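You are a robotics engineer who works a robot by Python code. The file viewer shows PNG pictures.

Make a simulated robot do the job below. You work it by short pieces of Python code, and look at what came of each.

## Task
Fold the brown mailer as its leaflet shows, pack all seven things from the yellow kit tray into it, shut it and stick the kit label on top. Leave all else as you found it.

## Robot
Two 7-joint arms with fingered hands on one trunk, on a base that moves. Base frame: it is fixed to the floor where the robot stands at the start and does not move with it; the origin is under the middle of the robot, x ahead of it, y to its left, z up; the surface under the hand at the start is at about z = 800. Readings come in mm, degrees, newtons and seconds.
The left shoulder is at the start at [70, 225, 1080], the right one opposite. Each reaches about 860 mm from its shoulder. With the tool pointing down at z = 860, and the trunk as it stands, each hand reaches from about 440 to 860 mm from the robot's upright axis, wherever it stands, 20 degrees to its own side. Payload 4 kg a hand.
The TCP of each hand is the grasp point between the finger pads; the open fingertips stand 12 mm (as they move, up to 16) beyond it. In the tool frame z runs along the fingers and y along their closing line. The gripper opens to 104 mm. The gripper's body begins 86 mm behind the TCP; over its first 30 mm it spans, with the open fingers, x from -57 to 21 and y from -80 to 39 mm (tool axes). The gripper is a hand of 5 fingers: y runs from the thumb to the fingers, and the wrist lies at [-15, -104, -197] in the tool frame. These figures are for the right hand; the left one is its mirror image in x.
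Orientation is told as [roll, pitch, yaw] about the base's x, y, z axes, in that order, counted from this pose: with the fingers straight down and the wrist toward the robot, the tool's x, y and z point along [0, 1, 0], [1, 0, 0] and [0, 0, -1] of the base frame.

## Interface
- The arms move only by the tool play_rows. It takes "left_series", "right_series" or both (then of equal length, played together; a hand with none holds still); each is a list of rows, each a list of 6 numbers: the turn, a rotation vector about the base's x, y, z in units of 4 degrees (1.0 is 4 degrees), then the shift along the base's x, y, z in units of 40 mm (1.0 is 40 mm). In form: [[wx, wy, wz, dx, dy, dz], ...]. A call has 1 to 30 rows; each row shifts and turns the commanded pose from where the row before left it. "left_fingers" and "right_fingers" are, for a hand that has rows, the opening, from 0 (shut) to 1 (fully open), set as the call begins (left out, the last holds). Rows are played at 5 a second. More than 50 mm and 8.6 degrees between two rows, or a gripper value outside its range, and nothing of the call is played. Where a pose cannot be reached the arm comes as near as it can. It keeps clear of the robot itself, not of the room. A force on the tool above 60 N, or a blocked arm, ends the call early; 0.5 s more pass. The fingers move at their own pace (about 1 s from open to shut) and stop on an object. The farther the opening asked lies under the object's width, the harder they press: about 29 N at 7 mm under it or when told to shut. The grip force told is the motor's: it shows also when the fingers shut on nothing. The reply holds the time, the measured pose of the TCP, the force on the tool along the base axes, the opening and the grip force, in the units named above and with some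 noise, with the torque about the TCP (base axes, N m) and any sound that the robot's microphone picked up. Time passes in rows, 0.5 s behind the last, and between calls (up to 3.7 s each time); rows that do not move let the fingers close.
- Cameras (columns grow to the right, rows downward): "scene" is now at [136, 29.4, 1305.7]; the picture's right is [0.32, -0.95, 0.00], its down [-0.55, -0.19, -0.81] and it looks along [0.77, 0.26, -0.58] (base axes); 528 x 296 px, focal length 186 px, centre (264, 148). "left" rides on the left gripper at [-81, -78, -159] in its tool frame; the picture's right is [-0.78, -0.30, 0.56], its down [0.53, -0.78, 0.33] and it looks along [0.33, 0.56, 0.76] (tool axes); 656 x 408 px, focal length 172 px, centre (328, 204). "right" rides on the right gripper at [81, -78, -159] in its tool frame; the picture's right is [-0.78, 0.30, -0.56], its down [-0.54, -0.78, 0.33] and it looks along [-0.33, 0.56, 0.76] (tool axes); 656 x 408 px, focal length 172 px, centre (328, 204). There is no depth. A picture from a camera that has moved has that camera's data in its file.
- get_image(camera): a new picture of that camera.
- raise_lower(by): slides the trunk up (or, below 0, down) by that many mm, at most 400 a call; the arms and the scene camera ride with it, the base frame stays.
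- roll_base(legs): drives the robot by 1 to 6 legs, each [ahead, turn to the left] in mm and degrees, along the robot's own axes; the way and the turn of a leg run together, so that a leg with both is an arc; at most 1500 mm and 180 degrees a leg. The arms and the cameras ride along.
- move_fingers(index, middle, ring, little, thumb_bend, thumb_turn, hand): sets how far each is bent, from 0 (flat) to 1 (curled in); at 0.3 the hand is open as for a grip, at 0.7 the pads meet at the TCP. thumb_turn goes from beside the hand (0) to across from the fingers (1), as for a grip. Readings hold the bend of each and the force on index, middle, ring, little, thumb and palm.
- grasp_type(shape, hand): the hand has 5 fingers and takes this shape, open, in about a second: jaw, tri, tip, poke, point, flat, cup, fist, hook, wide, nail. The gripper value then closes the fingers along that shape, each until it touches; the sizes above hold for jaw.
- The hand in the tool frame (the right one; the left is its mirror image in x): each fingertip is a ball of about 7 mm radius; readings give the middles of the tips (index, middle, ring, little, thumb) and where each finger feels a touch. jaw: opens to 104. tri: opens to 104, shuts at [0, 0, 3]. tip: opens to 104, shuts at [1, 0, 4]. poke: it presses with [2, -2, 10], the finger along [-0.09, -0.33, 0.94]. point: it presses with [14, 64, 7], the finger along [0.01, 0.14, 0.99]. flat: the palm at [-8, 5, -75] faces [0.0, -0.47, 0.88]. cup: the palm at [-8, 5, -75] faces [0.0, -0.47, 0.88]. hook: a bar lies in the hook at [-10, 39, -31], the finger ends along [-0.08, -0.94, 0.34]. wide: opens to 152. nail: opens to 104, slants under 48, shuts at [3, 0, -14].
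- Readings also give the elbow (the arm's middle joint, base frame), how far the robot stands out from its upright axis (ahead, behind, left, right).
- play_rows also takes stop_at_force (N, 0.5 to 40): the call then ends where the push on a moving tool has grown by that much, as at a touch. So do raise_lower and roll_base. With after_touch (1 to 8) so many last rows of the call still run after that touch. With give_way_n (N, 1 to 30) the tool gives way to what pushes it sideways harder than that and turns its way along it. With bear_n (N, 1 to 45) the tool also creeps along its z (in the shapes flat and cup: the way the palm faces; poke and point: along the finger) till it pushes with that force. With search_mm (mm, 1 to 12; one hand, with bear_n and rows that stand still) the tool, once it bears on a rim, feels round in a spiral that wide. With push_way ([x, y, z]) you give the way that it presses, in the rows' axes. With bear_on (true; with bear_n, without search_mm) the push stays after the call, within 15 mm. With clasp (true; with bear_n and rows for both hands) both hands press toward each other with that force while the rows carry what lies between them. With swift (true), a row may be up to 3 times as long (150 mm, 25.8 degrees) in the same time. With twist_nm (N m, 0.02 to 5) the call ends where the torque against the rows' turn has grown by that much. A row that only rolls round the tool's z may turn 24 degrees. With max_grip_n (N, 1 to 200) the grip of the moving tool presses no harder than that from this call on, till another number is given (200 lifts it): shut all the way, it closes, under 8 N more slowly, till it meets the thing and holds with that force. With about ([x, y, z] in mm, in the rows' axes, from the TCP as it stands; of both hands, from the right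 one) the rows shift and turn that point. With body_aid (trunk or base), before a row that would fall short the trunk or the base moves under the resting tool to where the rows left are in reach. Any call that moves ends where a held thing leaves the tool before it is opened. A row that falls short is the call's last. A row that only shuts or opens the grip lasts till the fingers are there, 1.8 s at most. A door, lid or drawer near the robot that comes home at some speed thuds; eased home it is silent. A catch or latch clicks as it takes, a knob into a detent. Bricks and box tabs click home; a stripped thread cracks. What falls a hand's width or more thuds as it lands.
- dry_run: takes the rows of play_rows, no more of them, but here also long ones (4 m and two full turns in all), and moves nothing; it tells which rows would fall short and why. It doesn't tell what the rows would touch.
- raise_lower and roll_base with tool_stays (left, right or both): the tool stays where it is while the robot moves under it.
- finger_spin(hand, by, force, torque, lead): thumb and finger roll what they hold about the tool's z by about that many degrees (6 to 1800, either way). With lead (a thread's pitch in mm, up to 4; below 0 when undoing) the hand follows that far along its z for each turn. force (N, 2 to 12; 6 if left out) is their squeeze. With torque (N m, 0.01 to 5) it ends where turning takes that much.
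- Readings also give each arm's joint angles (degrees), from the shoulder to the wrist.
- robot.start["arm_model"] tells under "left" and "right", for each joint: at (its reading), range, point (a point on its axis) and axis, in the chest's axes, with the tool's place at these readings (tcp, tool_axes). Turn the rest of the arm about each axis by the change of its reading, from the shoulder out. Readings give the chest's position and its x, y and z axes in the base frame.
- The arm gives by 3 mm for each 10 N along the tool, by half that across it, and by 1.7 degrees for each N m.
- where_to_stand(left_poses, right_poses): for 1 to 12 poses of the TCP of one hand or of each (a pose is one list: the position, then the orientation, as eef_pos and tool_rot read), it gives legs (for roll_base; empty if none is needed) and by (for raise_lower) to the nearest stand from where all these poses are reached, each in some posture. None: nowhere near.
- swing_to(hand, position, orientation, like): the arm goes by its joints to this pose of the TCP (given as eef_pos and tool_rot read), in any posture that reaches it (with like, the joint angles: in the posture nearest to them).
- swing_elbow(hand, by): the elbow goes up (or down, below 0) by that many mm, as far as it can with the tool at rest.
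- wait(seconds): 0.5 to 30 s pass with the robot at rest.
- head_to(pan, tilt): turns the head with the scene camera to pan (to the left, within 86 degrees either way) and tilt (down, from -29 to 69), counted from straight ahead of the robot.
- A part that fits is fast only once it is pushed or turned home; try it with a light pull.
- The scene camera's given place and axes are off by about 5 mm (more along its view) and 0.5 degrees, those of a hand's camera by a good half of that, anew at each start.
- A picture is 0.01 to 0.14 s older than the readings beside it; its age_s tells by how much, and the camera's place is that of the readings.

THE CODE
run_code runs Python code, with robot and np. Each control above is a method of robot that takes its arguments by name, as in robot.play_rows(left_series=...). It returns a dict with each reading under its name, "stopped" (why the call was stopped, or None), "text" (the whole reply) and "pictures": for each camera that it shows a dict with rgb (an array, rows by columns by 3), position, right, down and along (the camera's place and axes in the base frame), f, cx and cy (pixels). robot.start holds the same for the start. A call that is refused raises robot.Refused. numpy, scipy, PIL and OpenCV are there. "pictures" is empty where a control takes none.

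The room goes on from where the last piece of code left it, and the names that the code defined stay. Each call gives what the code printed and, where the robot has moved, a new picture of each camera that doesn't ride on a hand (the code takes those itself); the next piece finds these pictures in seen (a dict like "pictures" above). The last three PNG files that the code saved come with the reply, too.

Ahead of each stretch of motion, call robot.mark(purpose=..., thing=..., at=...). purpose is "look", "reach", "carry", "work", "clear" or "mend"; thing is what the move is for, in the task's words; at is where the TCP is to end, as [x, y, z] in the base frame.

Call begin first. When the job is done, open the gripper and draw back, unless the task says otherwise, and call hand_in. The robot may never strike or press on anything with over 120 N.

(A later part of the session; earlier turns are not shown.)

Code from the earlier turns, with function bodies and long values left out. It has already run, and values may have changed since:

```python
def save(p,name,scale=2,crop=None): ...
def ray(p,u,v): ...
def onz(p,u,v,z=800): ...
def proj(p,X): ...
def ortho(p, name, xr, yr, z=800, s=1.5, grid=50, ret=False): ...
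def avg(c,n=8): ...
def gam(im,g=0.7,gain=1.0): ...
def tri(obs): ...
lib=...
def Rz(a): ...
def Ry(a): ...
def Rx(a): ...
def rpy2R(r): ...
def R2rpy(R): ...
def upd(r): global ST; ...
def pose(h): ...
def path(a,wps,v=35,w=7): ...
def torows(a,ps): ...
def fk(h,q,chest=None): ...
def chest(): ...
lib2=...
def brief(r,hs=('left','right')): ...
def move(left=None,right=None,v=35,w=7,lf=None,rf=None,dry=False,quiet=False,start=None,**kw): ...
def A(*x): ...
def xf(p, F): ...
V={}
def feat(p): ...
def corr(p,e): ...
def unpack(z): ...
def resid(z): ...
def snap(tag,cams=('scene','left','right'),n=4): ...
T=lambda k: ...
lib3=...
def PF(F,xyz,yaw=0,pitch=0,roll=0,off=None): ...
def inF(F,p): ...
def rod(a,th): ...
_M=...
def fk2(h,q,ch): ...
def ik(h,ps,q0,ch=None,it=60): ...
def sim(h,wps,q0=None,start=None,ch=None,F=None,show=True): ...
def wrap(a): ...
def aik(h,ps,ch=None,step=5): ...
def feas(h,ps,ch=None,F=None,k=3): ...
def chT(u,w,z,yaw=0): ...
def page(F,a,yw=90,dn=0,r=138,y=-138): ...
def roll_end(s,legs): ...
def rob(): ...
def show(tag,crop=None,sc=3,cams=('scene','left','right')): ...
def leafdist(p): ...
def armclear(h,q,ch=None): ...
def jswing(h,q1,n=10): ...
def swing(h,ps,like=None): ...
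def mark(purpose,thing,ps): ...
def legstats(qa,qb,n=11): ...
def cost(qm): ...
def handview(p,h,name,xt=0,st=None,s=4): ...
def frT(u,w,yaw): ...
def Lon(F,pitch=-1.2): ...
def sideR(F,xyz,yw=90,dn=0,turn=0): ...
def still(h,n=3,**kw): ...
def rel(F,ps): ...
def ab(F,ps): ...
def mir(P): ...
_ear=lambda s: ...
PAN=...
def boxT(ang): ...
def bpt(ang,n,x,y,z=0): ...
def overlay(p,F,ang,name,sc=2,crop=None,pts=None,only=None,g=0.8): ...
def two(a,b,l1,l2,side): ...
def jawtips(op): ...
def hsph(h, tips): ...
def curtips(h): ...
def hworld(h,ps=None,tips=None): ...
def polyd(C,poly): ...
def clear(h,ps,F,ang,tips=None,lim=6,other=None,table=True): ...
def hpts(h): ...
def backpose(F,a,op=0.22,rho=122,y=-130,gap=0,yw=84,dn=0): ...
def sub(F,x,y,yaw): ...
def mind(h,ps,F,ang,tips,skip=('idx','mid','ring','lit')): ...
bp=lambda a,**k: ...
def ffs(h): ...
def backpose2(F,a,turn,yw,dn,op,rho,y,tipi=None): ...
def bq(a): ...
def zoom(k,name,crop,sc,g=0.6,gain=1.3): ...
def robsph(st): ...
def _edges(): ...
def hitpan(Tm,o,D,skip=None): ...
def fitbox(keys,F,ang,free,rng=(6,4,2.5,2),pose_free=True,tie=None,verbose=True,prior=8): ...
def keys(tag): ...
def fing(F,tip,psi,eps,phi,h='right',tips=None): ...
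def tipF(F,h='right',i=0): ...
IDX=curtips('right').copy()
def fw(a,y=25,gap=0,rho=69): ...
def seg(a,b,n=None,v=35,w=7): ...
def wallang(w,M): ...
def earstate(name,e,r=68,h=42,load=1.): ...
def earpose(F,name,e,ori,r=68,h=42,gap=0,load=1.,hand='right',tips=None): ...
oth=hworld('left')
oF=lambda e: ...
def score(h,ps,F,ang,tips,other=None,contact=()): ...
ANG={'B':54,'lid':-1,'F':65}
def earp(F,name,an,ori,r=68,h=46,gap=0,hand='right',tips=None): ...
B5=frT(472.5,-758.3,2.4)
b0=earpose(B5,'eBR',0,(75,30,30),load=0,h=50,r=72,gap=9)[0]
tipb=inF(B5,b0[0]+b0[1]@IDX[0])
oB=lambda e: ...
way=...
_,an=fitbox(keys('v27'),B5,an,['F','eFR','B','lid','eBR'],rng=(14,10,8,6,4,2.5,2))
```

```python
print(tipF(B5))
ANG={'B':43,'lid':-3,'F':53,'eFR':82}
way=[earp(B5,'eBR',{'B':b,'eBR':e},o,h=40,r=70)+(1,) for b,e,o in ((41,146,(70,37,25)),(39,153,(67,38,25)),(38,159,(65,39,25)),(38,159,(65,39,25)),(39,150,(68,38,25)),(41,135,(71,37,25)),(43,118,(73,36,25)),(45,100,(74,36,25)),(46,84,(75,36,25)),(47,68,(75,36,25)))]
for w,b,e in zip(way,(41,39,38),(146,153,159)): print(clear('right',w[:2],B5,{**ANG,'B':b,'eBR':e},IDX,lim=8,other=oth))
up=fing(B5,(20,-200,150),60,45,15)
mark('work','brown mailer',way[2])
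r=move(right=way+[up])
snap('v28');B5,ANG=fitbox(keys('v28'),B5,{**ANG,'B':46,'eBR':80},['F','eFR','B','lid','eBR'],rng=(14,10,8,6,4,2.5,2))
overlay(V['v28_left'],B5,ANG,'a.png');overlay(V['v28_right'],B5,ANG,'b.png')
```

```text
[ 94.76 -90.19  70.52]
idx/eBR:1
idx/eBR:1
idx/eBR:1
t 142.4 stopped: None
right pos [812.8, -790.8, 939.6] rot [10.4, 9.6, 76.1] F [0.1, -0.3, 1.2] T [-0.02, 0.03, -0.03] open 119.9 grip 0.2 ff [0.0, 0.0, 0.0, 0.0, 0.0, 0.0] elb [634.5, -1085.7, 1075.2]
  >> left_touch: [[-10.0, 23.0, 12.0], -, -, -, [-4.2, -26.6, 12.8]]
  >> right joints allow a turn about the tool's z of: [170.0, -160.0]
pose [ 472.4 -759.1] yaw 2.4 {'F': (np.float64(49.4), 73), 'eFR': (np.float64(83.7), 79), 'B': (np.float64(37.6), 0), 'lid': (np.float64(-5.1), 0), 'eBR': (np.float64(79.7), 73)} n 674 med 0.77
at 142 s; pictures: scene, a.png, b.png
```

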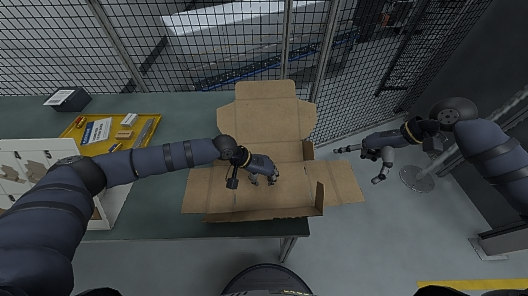

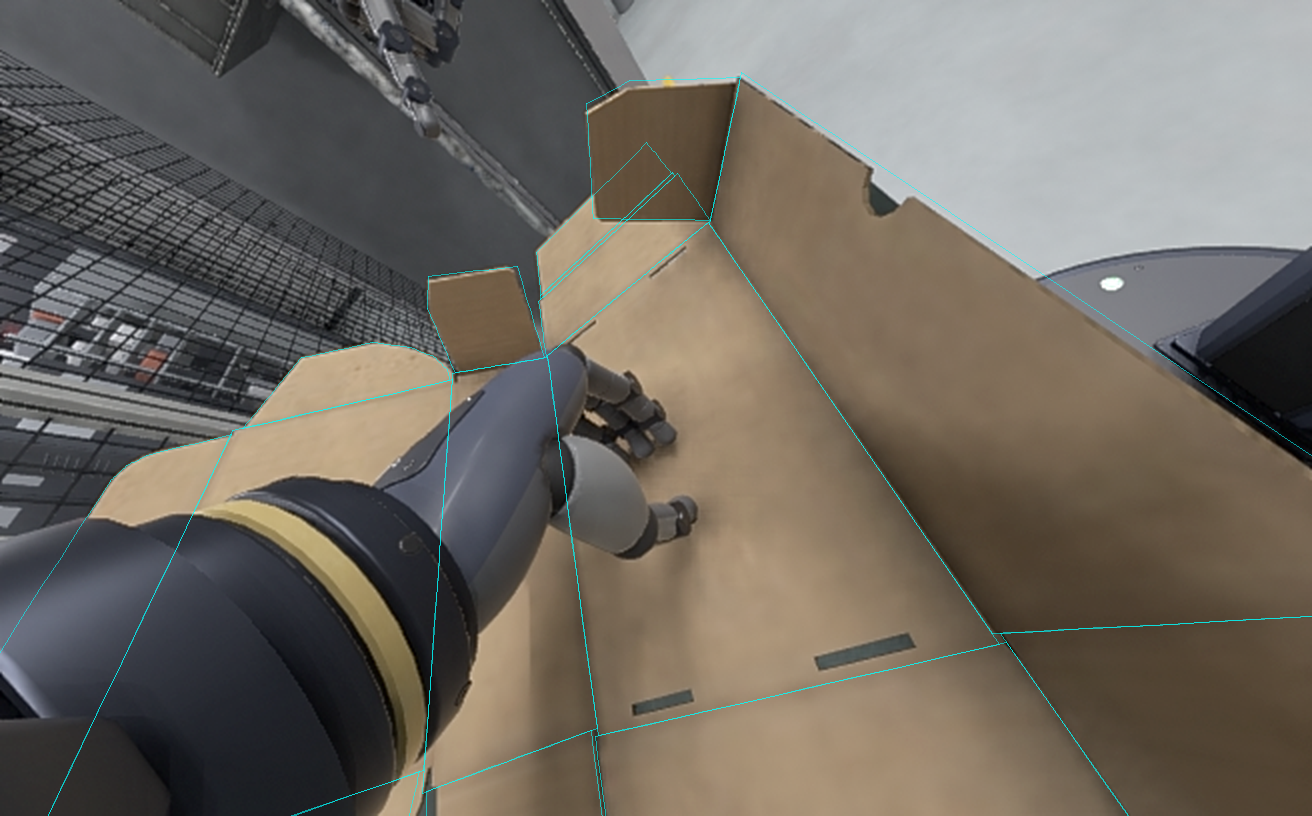

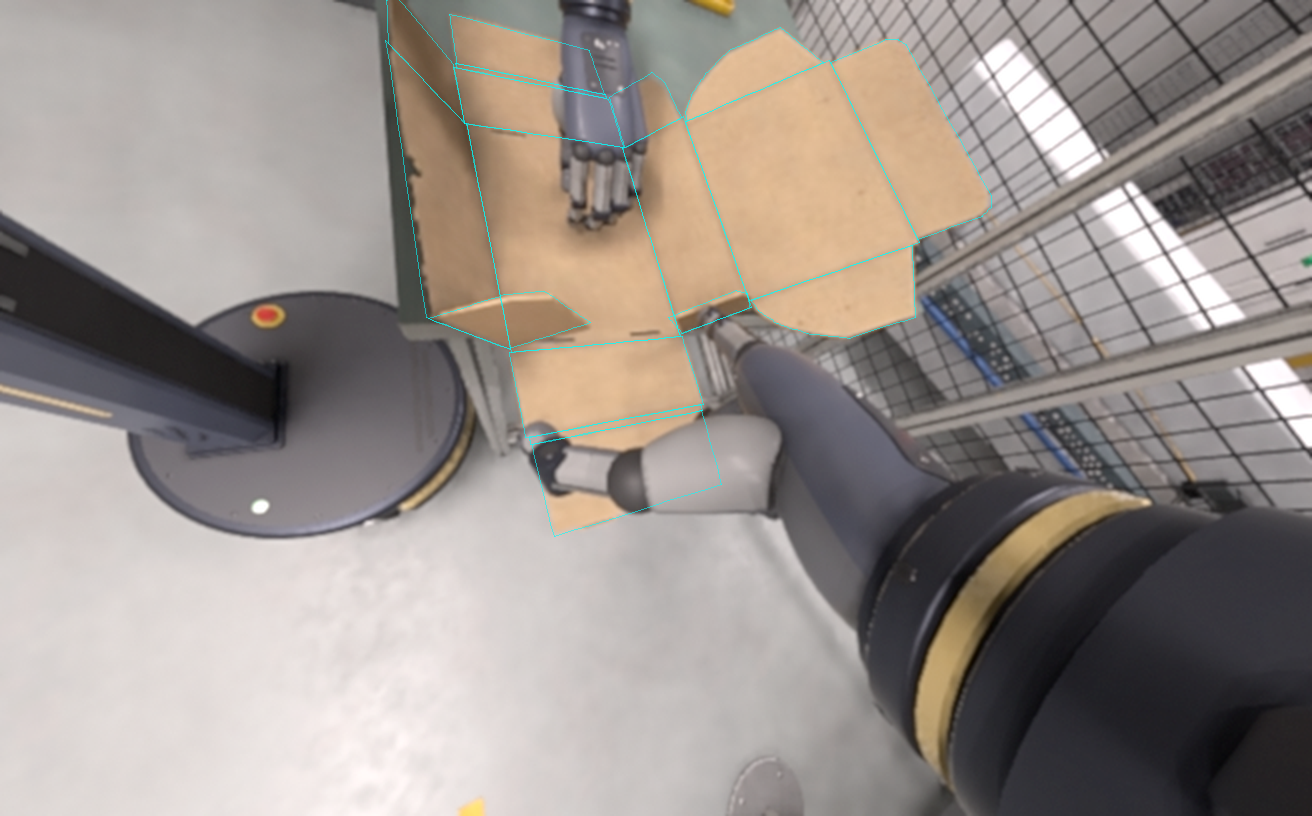

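```python
import inspect
snap('v29')
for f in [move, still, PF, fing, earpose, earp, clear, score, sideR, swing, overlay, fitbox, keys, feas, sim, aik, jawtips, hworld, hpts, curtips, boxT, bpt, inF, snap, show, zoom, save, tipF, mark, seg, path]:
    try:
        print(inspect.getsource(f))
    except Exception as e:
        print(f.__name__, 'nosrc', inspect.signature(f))
print(ANG)
```

```text
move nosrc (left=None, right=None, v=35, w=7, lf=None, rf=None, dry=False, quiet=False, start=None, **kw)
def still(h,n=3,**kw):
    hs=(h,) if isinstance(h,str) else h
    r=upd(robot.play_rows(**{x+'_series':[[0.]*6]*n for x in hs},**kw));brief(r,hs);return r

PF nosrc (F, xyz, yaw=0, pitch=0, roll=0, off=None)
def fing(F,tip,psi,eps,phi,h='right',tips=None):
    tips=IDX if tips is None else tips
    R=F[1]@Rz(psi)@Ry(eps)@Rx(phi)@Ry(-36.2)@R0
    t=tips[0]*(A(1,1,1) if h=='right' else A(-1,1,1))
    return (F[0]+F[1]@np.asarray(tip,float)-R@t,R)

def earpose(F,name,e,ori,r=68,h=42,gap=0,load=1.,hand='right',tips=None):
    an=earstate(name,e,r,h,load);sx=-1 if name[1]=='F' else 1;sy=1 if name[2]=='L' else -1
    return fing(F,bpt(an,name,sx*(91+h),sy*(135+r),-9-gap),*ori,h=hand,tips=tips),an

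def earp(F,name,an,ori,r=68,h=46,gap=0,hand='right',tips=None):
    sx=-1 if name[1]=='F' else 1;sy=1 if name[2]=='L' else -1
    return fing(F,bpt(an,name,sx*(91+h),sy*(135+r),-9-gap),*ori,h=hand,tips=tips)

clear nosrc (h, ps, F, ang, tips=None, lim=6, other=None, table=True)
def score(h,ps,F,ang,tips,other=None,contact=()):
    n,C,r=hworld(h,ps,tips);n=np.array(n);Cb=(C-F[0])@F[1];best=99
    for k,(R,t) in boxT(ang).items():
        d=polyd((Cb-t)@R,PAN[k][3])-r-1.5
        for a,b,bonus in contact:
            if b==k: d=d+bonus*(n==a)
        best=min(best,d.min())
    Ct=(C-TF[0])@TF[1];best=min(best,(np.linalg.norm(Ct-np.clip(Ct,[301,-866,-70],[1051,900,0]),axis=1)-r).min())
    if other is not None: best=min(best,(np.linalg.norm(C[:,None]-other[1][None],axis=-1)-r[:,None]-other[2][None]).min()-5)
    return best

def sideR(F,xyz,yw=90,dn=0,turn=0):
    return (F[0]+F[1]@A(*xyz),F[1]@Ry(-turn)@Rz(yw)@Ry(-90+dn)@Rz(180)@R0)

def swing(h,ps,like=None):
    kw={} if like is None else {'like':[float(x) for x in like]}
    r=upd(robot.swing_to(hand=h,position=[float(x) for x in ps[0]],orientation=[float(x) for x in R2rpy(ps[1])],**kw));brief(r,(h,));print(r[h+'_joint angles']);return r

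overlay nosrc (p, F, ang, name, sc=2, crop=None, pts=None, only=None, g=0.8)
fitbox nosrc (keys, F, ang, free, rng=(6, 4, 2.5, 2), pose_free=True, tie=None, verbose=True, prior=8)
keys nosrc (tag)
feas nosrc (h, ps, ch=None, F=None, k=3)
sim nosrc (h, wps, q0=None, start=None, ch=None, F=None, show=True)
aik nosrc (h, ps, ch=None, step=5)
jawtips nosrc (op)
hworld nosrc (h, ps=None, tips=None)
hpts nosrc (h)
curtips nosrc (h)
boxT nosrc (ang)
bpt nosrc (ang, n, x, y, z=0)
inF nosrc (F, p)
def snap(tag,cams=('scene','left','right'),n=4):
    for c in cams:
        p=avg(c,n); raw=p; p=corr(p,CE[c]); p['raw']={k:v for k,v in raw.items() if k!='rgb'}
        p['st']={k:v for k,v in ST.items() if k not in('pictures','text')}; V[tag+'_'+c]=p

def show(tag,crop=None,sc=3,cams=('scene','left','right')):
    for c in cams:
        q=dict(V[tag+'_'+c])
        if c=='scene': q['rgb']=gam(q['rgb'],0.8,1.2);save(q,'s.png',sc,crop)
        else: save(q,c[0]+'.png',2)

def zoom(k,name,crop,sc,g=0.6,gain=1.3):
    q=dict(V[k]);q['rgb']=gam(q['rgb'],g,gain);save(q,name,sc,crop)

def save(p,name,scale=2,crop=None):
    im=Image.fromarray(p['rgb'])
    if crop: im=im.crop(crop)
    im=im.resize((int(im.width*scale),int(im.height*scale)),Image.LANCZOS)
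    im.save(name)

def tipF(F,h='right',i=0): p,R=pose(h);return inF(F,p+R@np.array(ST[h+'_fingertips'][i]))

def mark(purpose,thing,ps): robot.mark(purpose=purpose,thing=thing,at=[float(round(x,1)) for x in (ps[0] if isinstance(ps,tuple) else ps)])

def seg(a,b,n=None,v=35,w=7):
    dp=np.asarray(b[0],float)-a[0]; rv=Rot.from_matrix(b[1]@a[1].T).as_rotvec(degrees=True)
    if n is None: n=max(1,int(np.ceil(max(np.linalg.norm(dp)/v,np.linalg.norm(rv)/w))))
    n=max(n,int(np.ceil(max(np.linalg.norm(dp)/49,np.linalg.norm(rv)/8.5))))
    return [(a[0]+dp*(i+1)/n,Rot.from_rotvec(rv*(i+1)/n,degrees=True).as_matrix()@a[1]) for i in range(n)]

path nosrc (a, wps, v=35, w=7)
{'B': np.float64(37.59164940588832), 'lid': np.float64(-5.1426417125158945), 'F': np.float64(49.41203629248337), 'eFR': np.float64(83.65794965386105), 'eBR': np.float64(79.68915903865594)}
at 142 s; pictures: none, as the robot has not moved
```

```python
overlay(V['v29_scene'],B5,ANG,'s.png',3)
overlay(V['v29_left'],B5,ANG,'l.png',2)
overlay(V['v29_right'],B5,ANG,'r.png',2)
print({k:v for k,v in ST.items() if k not in ('pictures','text')})
print(PAN)
import dis
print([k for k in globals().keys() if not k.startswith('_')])
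```

```text
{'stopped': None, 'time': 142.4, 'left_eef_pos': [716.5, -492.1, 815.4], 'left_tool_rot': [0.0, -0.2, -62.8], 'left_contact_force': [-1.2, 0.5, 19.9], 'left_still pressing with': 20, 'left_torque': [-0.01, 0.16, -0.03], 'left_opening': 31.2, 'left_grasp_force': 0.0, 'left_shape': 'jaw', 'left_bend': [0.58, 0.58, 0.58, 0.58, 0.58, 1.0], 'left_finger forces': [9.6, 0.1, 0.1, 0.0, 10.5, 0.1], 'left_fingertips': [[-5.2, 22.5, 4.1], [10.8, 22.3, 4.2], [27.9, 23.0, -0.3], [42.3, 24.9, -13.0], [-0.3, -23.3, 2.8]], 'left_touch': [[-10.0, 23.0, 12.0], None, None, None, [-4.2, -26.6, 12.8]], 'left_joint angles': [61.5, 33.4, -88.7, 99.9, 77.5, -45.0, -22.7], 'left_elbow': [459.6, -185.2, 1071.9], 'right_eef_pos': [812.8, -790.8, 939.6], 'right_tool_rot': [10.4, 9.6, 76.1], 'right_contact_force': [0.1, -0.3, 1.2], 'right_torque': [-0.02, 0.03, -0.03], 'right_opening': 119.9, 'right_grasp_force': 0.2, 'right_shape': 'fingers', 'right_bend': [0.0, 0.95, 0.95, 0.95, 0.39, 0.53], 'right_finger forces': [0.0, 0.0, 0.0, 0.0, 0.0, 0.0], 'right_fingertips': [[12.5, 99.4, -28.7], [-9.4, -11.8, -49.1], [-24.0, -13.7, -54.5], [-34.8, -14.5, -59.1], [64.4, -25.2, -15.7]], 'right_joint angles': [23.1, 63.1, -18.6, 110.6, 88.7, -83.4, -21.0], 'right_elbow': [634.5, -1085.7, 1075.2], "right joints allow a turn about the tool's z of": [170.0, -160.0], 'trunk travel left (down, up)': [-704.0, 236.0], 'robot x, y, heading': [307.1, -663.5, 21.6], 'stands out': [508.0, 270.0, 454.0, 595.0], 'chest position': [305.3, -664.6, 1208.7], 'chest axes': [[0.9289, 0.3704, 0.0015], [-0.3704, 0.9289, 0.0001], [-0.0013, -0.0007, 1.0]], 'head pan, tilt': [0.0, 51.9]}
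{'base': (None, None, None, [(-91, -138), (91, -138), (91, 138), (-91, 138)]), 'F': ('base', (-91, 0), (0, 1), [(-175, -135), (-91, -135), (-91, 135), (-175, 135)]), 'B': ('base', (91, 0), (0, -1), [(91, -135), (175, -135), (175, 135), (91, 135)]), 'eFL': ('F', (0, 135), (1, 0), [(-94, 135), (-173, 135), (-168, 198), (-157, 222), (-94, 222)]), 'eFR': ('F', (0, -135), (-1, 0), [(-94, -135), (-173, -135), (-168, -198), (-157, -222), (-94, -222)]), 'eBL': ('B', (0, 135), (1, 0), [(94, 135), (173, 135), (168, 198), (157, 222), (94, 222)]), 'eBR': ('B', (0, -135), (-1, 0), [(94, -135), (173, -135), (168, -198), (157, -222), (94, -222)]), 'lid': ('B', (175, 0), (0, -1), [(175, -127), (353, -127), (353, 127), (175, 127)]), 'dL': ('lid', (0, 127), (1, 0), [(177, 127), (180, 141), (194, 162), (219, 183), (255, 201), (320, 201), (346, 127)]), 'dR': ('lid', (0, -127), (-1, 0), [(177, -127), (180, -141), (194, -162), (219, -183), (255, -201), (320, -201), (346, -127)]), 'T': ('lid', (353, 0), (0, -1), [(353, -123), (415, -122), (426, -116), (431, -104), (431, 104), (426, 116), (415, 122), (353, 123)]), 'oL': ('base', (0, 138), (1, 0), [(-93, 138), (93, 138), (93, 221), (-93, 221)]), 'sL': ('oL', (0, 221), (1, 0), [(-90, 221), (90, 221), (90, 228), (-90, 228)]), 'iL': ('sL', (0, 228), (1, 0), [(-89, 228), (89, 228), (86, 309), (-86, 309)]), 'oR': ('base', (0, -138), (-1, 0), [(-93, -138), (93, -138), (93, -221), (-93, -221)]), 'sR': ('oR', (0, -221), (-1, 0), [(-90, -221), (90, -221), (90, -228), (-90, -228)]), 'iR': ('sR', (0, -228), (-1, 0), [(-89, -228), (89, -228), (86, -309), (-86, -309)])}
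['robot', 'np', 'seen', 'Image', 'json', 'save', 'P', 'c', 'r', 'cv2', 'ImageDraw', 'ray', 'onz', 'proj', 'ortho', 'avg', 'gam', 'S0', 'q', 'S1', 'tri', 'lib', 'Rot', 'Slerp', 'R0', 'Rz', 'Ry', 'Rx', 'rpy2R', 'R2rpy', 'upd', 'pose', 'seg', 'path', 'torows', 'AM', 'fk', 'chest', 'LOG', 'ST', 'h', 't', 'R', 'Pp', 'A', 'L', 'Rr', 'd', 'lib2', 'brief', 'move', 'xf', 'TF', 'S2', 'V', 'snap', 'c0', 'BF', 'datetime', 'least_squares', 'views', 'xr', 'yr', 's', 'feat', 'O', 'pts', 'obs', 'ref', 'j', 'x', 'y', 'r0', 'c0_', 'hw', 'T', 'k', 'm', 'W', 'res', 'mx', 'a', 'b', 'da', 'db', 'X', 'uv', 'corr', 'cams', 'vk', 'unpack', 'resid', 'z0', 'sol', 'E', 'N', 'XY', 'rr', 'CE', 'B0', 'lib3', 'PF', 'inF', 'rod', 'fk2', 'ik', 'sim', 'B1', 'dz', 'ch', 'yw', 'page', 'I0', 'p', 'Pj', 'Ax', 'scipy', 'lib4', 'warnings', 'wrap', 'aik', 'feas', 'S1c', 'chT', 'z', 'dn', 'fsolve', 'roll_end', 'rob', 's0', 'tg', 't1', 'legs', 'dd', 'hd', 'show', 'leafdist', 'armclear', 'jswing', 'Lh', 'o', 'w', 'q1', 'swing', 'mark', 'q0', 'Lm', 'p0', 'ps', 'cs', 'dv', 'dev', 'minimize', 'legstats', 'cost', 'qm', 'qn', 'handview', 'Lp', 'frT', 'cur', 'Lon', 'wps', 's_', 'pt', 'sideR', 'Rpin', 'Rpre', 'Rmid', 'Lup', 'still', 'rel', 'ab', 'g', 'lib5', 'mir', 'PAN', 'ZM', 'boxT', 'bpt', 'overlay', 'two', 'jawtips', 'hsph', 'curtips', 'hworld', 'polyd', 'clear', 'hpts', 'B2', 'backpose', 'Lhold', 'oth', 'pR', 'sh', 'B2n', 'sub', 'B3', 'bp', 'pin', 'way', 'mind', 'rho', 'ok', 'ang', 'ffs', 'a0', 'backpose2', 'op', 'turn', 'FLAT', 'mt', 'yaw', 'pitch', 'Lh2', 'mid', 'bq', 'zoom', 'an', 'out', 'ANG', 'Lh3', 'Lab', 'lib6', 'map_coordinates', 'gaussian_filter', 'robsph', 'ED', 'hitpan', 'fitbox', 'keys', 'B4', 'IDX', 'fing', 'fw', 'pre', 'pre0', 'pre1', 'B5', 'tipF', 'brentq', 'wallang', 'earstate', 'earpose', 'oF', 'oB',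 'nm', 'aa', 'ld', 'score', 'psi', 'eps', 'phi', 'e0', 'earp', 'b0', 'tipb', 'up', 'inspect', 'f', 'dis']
at 142 s; pictures: s.png, l.png, r.png
```

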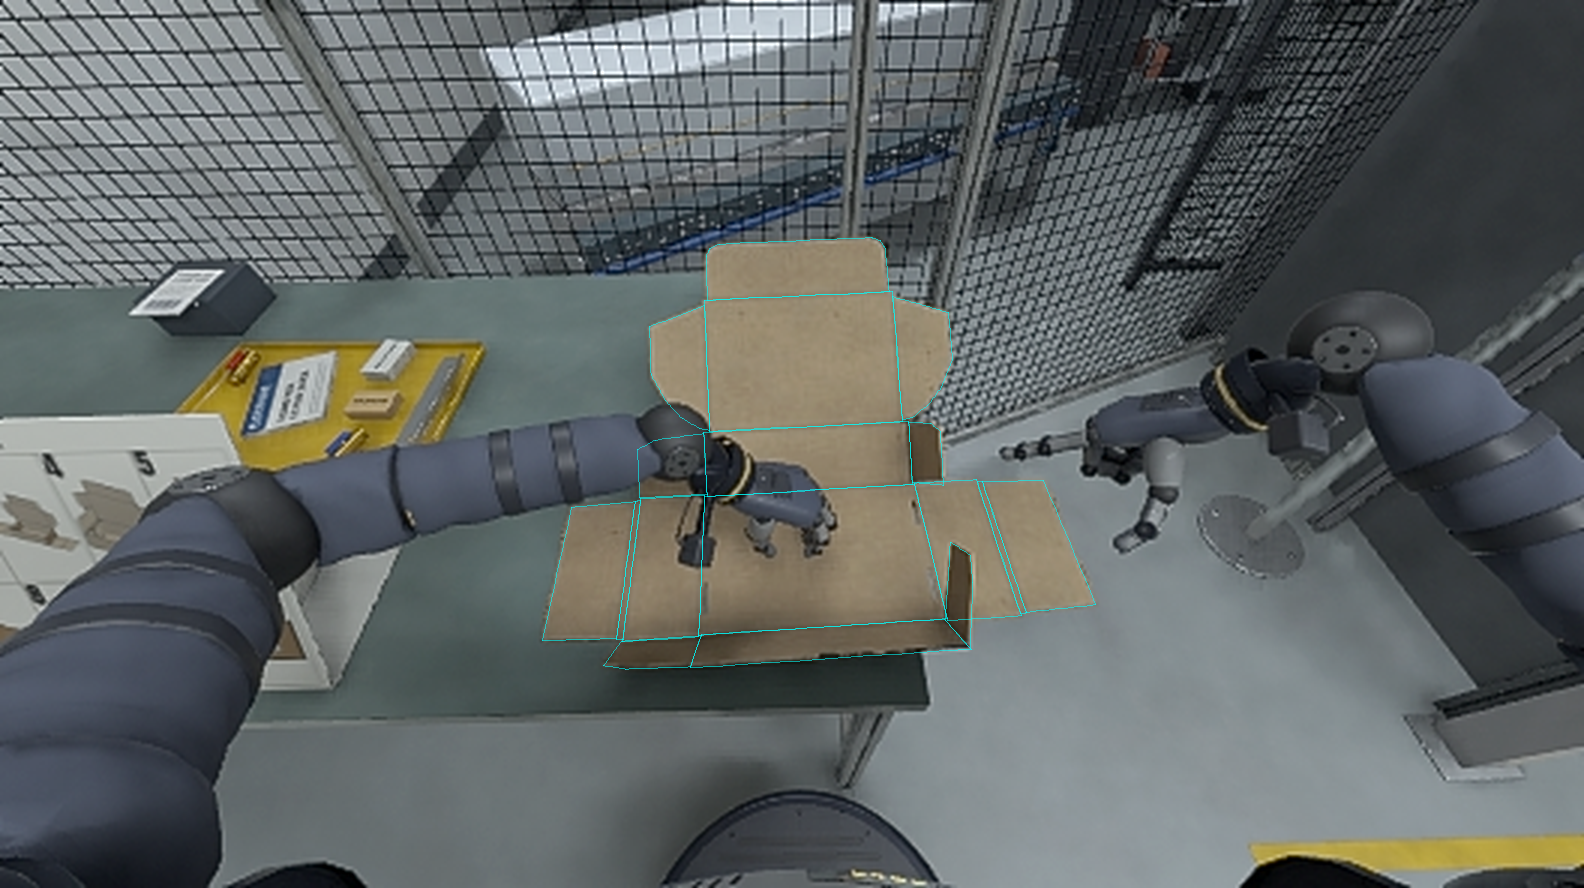

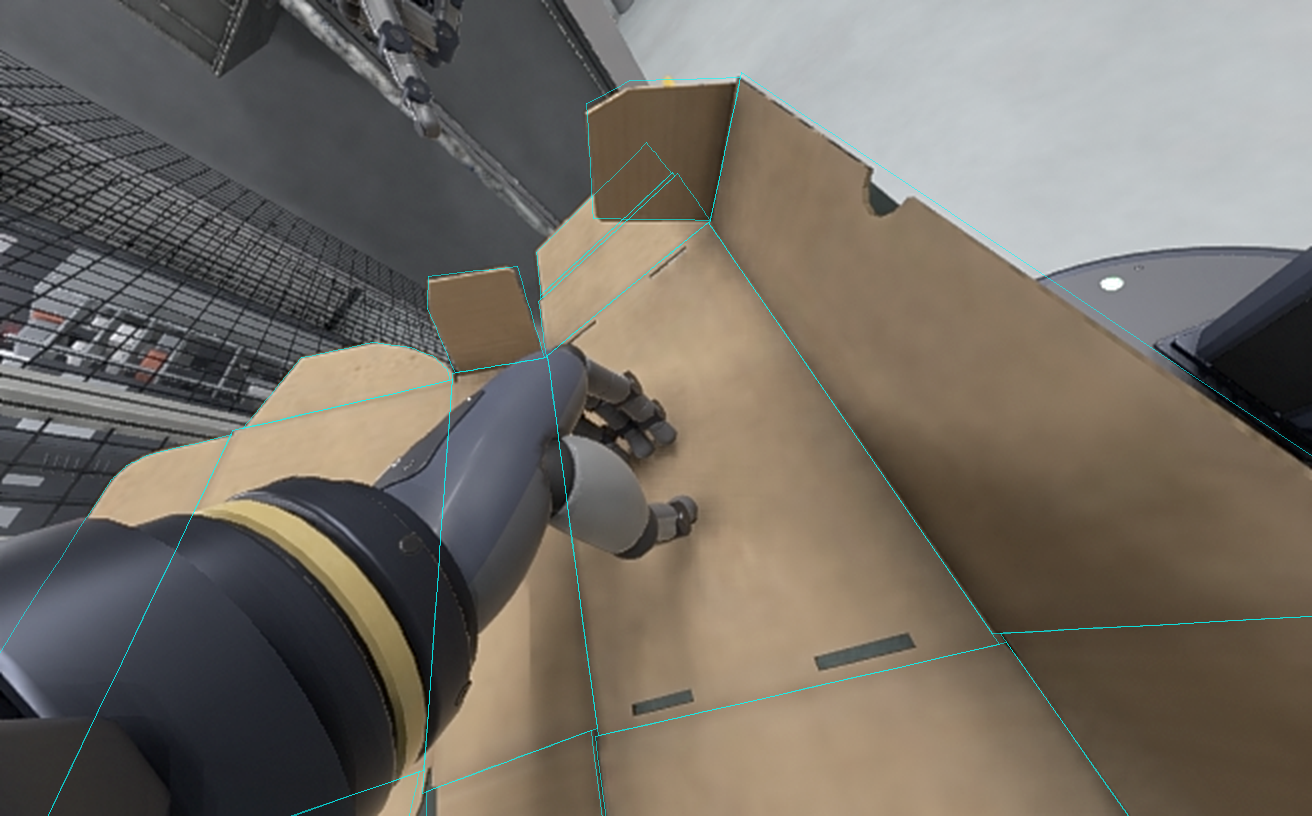

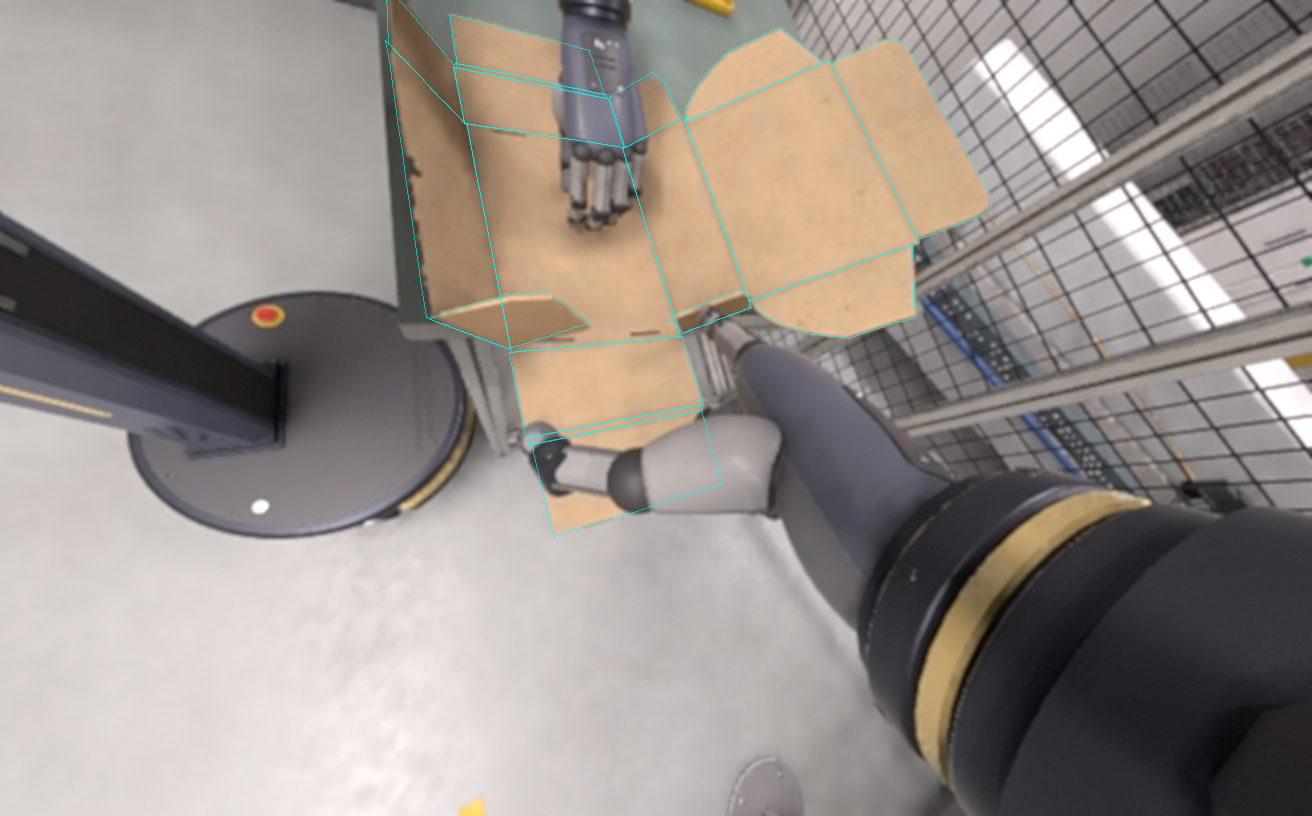

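```python
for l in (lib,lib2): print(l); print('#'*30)
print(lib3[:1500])
print([ (e,oF(e),oB(e)) for e in (0,40,80,120,158)])
```

```text
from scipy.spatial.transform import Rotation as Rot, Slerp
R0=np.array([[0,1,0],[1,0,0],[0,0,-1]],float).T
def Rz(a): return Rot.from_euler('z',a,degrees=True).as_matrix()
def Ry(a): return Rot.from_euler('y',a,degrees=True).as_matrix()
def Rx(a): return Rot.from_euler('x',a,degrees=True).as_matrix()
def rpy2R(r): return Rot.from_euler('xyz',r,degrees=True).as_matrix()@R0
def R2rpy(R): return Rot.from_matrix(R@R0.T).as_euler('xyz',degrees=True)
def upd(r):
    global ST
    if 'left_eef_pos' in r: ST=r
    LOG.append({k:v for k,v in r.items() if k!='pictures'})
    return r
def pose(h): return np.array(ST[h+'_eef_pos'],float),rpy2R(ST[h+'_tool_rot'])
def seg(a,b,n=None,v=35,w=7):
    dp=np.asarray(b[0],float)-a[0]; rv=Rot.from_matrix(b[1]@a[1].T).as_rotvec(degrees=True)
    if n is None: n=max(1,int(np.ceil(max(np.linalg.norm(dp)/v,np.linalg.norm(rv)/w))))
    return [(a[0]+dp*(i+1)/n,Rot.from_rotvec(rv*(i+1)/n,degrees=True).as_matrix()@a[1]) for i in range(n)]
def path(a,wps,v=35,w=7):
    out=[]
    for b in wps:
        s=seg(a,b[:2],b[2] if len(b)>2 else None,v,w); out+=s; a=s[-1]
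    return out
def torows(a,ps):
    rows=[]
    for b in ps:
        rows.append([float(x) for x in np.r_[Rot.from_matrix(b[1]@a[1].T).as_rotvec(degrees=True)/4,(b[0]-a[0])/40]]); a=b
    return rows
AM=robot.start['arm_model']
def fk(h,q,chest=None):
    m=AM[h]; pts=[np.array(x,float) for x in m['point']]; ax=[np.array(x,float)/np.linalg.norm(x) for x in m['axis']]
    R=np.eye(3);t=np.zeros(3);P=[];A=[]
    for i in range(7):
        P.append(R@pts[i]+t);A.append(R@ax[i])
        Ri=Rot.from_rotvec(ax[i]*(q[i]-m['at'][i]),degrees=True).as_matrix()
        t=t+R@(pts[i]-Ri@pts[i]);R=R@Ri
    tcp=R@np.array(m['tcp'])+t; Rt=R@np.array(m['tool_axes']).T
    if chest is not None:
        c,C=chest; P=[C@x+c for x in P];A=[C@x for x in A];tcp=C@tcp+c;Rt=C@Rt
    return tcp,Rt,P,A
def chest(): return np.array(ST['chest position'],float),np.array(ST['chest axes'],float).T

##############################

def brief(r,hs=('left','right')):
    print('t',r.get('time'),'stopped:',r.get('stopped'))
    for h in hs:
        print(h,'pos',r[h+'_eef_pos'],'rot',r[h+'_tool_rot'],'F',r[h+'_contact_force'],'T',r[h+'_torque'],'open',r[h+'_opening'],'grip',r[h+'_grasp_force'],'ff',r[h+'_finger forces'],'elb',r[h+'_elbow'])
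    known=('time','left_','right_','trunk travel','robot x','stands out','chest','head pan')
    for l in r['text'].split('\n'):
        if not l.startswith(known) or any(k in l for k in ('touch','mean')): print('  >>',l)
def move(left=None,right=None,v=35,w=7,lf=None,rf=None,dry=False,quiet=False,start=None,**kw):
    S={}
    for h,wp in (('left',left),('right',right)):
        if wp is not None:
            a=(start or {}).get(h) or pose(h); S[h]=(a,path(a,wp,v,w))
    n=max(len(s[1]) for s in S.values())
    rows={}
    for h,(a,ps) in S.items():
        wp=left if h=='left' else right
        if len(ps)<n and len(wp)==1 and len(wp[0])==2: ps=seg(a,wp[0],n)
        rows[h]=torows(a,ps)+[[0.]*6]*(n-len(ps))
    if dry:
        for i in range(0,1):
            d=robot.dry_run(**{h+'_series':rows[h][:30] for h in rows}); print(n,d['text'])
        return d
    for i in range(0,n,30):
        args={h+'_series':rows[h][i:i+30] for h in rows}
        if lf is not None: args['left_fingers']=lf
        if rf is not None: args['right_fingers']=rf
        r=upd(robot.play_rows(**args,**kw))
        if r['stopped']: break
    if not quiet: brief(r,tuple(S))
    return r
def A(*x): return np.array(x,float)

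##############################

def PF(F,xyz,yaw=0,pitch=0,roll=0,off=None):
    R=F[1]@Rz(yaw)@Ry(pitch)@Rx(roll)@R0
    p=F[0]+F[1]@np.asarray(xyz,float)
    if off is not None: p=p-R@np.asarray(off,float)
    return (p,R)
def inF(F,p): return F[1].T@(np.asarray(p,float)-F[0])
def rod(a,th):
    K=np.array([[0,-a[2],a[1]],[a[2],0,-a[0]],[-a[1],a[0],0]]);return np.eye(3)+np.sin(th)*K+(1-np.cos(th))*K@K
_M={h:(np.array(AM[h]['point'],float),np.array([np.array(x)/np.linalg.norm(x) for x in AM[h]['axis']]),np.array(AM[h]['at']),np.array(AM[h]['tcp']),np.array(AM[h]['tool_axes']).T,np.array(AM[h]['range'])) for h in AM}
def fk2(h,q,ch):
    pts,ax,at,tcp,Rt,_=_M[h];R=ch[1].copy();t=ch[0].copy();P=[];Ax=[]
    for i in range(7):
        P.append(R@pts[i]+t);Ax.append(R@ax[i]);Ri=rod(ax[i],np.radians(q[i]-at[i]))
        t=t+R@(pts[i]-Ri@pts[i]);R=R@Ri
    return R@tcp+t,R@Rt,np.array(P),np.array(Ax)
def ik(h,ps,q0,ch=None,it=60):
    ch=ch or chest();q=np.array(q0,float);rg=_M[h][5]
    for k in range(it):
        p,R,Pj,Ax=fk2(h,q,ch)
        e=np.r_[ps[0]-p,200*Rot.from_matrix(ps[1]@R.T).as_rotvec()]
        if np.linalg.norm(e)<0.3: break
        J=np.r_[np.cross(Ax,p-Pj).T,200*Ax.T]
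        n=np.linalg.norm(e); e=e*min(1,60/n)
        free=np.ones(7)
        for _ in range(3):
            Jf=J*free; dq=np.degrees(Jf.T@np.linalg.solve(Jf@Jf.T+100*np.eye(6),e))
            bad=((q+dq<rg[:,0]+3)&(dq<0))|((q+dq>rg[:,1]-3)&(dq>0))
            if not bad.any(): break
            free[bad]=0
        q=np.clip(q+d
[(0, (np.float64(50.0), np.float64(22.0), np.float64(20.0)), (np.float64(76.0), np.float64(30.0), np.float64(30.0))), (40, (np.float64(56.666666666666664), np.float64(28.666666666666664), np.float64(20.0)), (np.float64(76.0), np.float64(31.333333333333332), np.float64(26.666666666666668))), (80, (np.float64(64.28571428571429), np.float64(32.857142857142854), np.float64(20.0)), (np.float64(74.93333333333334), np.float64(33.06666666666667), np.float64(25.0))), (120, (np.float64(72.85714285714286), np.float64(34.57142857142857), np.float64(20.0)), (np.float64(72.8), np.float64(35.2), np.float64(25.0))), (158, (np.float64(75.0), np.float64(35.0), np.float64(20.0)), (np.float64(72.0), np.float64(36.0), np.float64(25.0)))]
at 142 s; pictures: none, as the robot has not moved
```

```python
print(_M['right'][5].T)
print('R now',np.round(inF(B5,pose('right')[0])))
oth=hworld('left')
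for roll in (0,20,-20):
  print('roll',roll)
  P1=PF(B5,(-150,-40,125),0,-10,roll);P2=PF(B5,(-140,-35,55),0,-12,roll);P3=PF(B5,(-93,-35,58),0,0,roll)
  for ps,op,an in ((P1,.6,50),(P2,.6,50),(P3,.05,88)):
    feas('right',ps);print(clear('right',ps,B5,dict(ANG,F=an),jawtips(op),lim=15,other=oth))
  sim('right',[P1,P2,P3])
```

```text
[[ -66.  -23. -147.    2. -164. -115. -172.]
 [ 170.  147.  147.  144.  164.  115.  172.]]
R now [ -36. -281.  140.]
roll 0
  none, L=193

  L=247 n=62 wrist [ 192. -821.  226.]
     margin 37 [-21.  14. -47. 142. -38. -78.  37.] elb [  -11. -1021.   102.]
     margin 22 [ -25.   11.  -44.  142.  142.   75. -147.] elb [  -29. -1004.   106.]

  L=276 n=56 wrist [ 277. -817.  255.]
     margin 25 [  83.   25. -122.  136.   27.  -89.  121.] elb [  397. -1083.   363.]
     margin 14 [  95.   16. -133.  136. -150.   83.  -47.] elb [  414. -1041.   423.]
idx/F:1 mid/F:1 th/F:2 ring/F:3 lit/F:5 midP/F:12
right err 52/68 q [  91.    0. -122.  139.   45. -112.  143.] elb [ 425. -945.  402.] wr [ 206. -758.  284.]
right err 11/41 q [  81.    7. -137.  139.   17. -110.  143.] elb [ 417. -985.  343.] wr [ 193. -810.  218.]
right err 0/0 q [  93.   18. -131.  136.   30.  -84.  131.] elb [  412. -1049.   412.] wr [ 277. -818.  255.]
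roll 20
  none, L=172

  none, L=235

  L=262 n=33 wrist [ 280. -884.  238.]
     margin 44 [  58.   48. -101.  139.    9.  -71.  107.] elb [  288. -1192.   280.]
mid/F:1 idx/F:2 th/F:2 ring/F:2 lit/F:4 midP/F:12
right err 104/104 q [  79.   51. -136.  136.  -30.  -51.  142.] elb [  304. -1206.   352.] wr [ 267. -944.  189.]
right err 42/84 q [  62.   37. -133.  136.  -28.  -85.  133.] elb [  328. -1146.   270.] wr [ 202. -884.  161.]
right err 0/35 q [  85.   38. -131.  139.    7.  -68.  132.] elb [  359. -1152.   374.] wr [ 280. -884.  238.]
roll -20
  L=247 n=29 wrist [ 186. -758.  294.]
     margin 18 [-19.  -5. -58. 142. -66. -96.  11.] elb [  -0. -908.   96.]
     margin 10 [ 106.  -13. -126.  142. -117.  104.  -30.] elb [ 404. -870.  485.]

  L=294 n=42 wrist [ 190. -753.  220.]
     margin 26 [-21.   3. -54. 133. -61. -87.  27.] elb [ -10. -956.   95.]
     margin 21 [ -17.    5.  -57.  133.  120.   91. -151.] elb [  10. -970.   90.]

  L=318 n=48 wrist [ 274. -749.  248.]
     margin 19 [  93.    3. -128.  128.   49.  -96.  124.] elb [ 425. -963.  416.]
     margin 19 [  93.    3. -128.  128. -131.   96.  -56.] elb [ 425. -963.  416.]
idx/F:1 mid/F:2 th/F:2 ring/F:3 lit/F:5 midP/F:12
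right err 6/49 q [ 100.  -10. -124.  140.   61. -110.  146.] elb [ 414. -887.  454.] wr [ 188. -750.  292.]
right err 0/0 q [  92.  -15. -137.  133.   50. -108.  150.] elb [ 412. -865.  406.] wr [ 190. -753.  220.]
right err 0/0 q [ 101.   -3. -133.  128.   53.  -88.  131.] elb [ 420. -928.  456.] wr [ 274. -749.  248.]
at 142 s; pictures: none, as the robot has not moved
```

```python
def chk(h,wps,F,ang,tips,other=None,lim=8,start=None,v=20,w=6):
    a=start or pose(h)
    for j,b in enumerate(wps):
        for s in path(a,[b[:2]],v=v,w=w):
            c=clear(h,s,F,ang,tips,lim=lim,other=other)
            if c: print('   seg',j,np.round(inF(F,s[0])),c)
        a=b[:2]
for roll in (-8,-15):
  print('roll',roll)
  W=[PF(B5,(-55,-170,135),45,5,0),PF(B5,(-92,-85,112),15,8,roll),PF(B5,(-100,-55,80),0,5,roll),PF(B5,(-99,-50,52),0,2,roll),PF(B5,(-93,-50,55),0,0,roll)]
  sim('right',W)
  chk('right',W[:-1],B5,ANG,jawtips(1),oth)
  move(right=W,dry=True)
```

```text
roll -8
right err 0/0 q [ 23.  56. -27. 133.  64. -79.   4.] elb [  183. -1225.   237.] wr [  377. -1006.   341.]
right err 5/6 q [  34.   33.  -56.  140.   25. -110.   49.] elb [  261. -1127.   179.] wr [ 314. -856.  322.]
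right err 0/0 q [  49.   31.  -83.  137.   22. -112.   83.] elb [  318. -1112.   220.] wr [ 288. -809.  286.]
right err 0/0 q [  47.   31.  -88.  135.   13. -108.   84.] elb [  309. -1111.   210.] wr [ 278. -805.  253.]
right err 0/0 q [  48.   31.  -89.  135.   11. -108.   84.] elb [  310. -1111.   211.] wr [ 277. -805.  253.]
   seg 3 [-99. -52.  66.] th/F:6
   seg 3 [-99. -50.  52.] th/F:-2
14 every row is in reach
right fingertips at the last pose, as now bent (base frame): [[747.0, -550.0, 881.0], [654.0, -614.0, 905.0], [657.0, -627.0, 912.0], [662.0, -636.0, 918.0], [613.0, -557.0, 862.0]]
roll -15
right err 0/0 q [ 23.  56. -27. 133.  64. -79.   4.] elb [  183. -1225.   237.] wr [  377. -1006.   341.]
right err 0/3 q [  48.   35.  -72.  140.   27. -112.   59.] elb [  306. -1132.   224.] wr [ 300. -836.  319.]
right err 0/0 q [  67.   25.  -99.  134.   33. -112.   96.] elb [  374. -1084.   286.] wr [ 286. -786.  283.]
right err 0/0 q [  65.   24. -105.  132.   25. -110.   98.] elb [  371. -1076.   271.] wr [ 277. -781.  250.]
right err 0/0 q [  65.   24. -105.  132.   24. -111.   98.] elb [  372. -1075.   273.] wr [ 276. -781.  249.]
   seg 3 [-99. -52.  66.] th/F:6
   seg 3 [-99. -50.  52.] th/F:-2
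14 every row is in reach
right fingertips at the last pose, as now bent (base frame): [[745.0, -548.0, 879.0], [651.0, -608.0, 905.0], [654.0, -620.0, 914.0], [658.0, -629.0, 921.0], [613.0, -556.0, 854.0]]
at 142 s; pictures: scene
```

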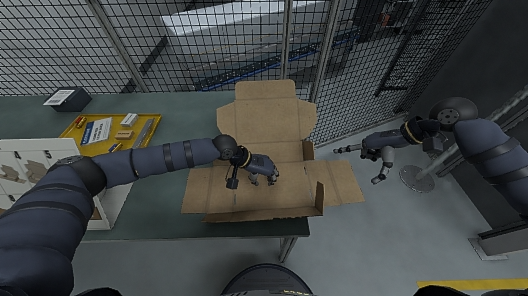

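```python
W=[PF(B5,(-55,-170,138),45,5,0),PF(B5,(-98,-85,115),15,8,-10),PF(B5,(-106,-55,90),0,5,-10)]
Pp3=PF(B5,(-93,-50,55),0,0,-8)
mark('reach','front wall of the mailer',Pp3)
r=move(right=W,rf=1.0,v=30,w=6)
print(r['right_shape'],r['right_bend'],r['right_fingertips'],r['right_joint angles'])
snap('v30');overlay(V['v30_scene'],B5,ANG,'s.png',4,crop=(150,70,420,250));overlay(V['v30_right'],B5,ANG,'r.png',2)
```

```text
t 145.5 stopped: None
right pos [653.5, -615.6, 890.4] rot [-9.6, 4.7, 24.4] F [0.7, -0.4, 0.5] T [-0.05, 0.03, -0.01] open 98.7 grip 0.1 ff [0.1, 0.0, 0.0, 0.0, 0.0, 0.0] elb [730.1, -890.3, 1033.7]
  >> left_touch: [[-10.7, 22.9, 11.7], -, -, -, [-4.6, -27.4, 12.0]]
  >> right joints allow a turn about the tool's z of: [0.0, -270.0]
jaw [0.3, 0.3, 0.3, 0.32, 0.34, 0.97] [[5.8, 58.8, 3.4], [-11.3, 59.3, 4.4], [-26.9, 60.3, -0.4], [-43.2, 55.4, -17.5], [0.4, -59.7, 1.1]] [53.4, 29.5, -85.7, 138.5, 24.4, -115.1, 86.2]
at 145 s; pictures: scene, s.png, r.png
```

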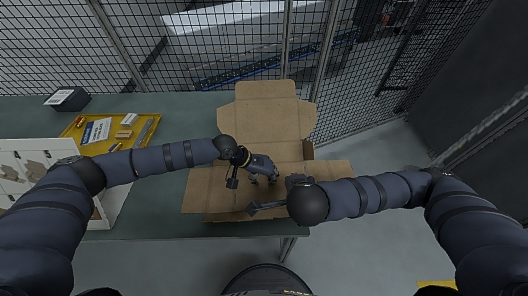

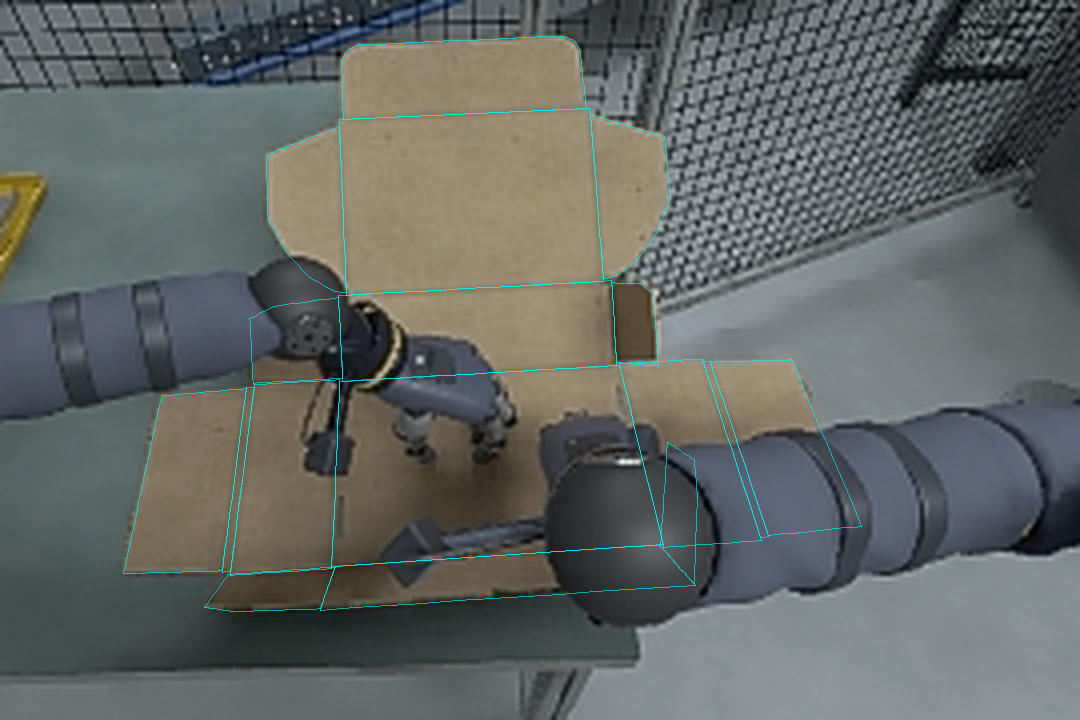

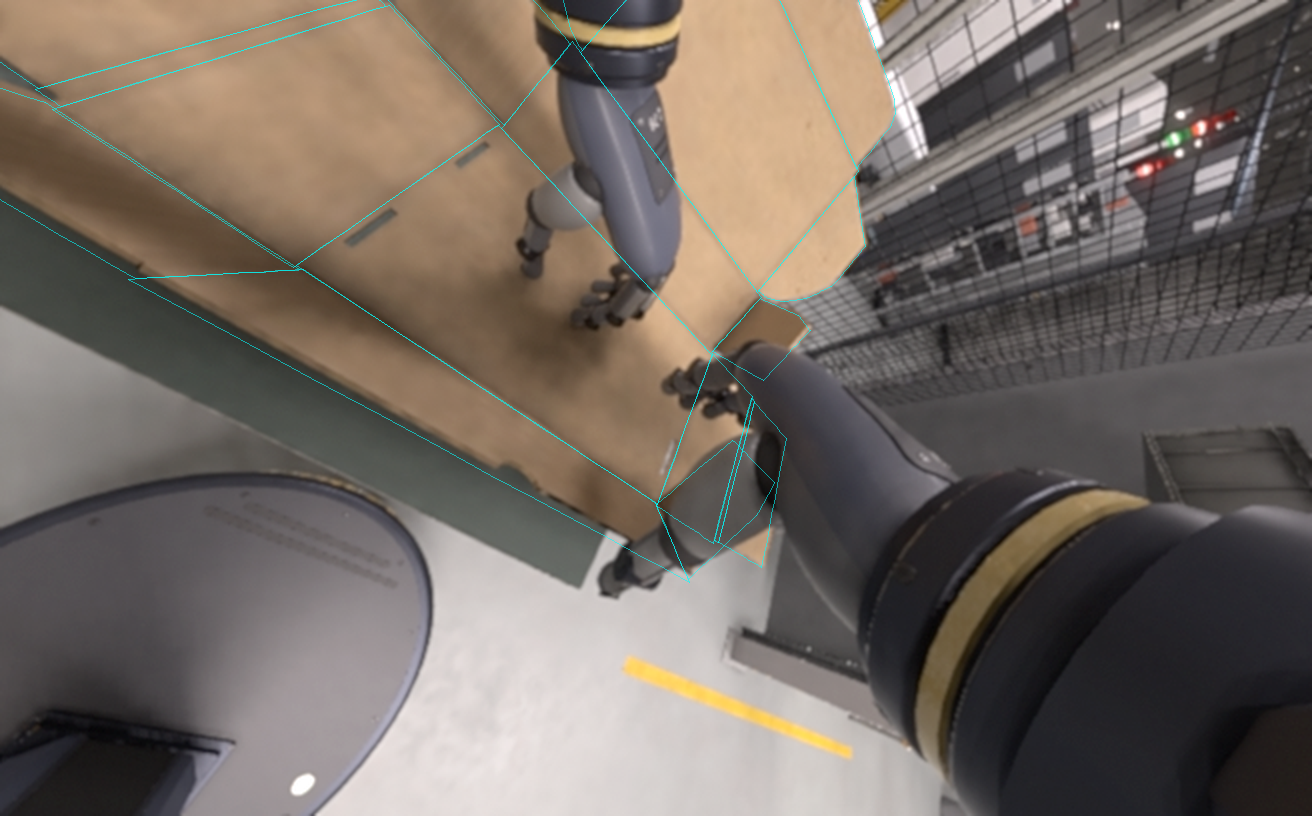

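```python
r=move(right=[PF(B5,(-104,-50,52),0,2,-8)],v=20)
mark('work','front wall of the mailer',Pp3)
r=move(right=[PF(B5,(-93,-50,54),0,0,-8)+(3,),PF(B5,(-93,-50,54),0,0,-8)+(3,)],rf=0.0,max_grip_n=22)
print(r['right_bend'],r['right_fingertips'],r['right_joint angles'],r['left_contact_force'])
snap('v31');F_,an=fitbox(keys('v31'),B5,dict(ANG,F=87),['F','B','lid','eFR','eBR'])
overlay(V['v31_scene'],F_,an,'s.png',4,crop=(150,70,420,250));overlay(V['v31_right'],F_,an,'r.png',2);overlay(V['v31_left'],F_,an,'l.png',2)
```

```text
t 146.4 stopped: None
right pos [655.2, -609.5, 851.5] rot [-8.4, 2.2, 25.2] F [0.8, 0.1, 0.0] T [-0.02, 0.03, 0.0] open 98.7 grip 0.2 ff [0.0, 0.0, 0.0, 0.0, 0.0, 0.0] elb [718.5, -904.9, 1019.2]
  >> left_touch: [[-10.5, 23.4, 11.1], -, -, -, [-3.7, -27.4, 12.3]]
  >> right joints allow a turn about the tool's z of: [10.0, -280.0]
t 148.0 stopped: None
right pos [661.8, -606.0, 855.2] rot [-7.8, -0.1, 24.8] F [0.2, -0.7, 0.6] T [-0.02, 0.0, 0.0] open 86.2 grip 0.1 ff [0.0, 0.1, 0.0, 0.0, 1.0, 0.0] elb [719.2, -904.4, 1020.7]
  >> left_mean force: [-0.71, 0.63, 19.81]
  >> left_touch: [[-10.3, 24.5, 12.1], -, -, -, [-4.7, -26.8, 12.1]]
  >> right_mean force: [-0.53, -0.72, 0.9]
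  >> right_touch: [-, -, -, -, [2.3, -44.2, -13.8]]
  >> right joints allow a turn about the tool's z of: [10.0, -280.0]
[0.32, 0.47, 0.48, 0.51, 0.35, 0.98] [[5.1, 55.5, 4.0], [-10.7, 36.9, 3.7], [-26.5, 35.7, -0.5], [-42.8, 34.7, -11.8], [0.2, -55.4, 2.6]] [50.1, 30.9, -91.2, 134.9, 12.8, -107.8, 86.9] [-0.6, 1.3, 19.3]
pose [ 471.2 -758.6] yaw 2.5 {'F': (np.float64(84.2), 6), 'B': (np.float64(35.3), 0), 'lid': (np.float64(-0.1), 0), 'eFR': (np.float64(67.5), 4), 'eBR': (np.float64(79.4), 67)} n 328 med 0.56
at 149 s; pictures: scene, s.png, r.png, l.png
```

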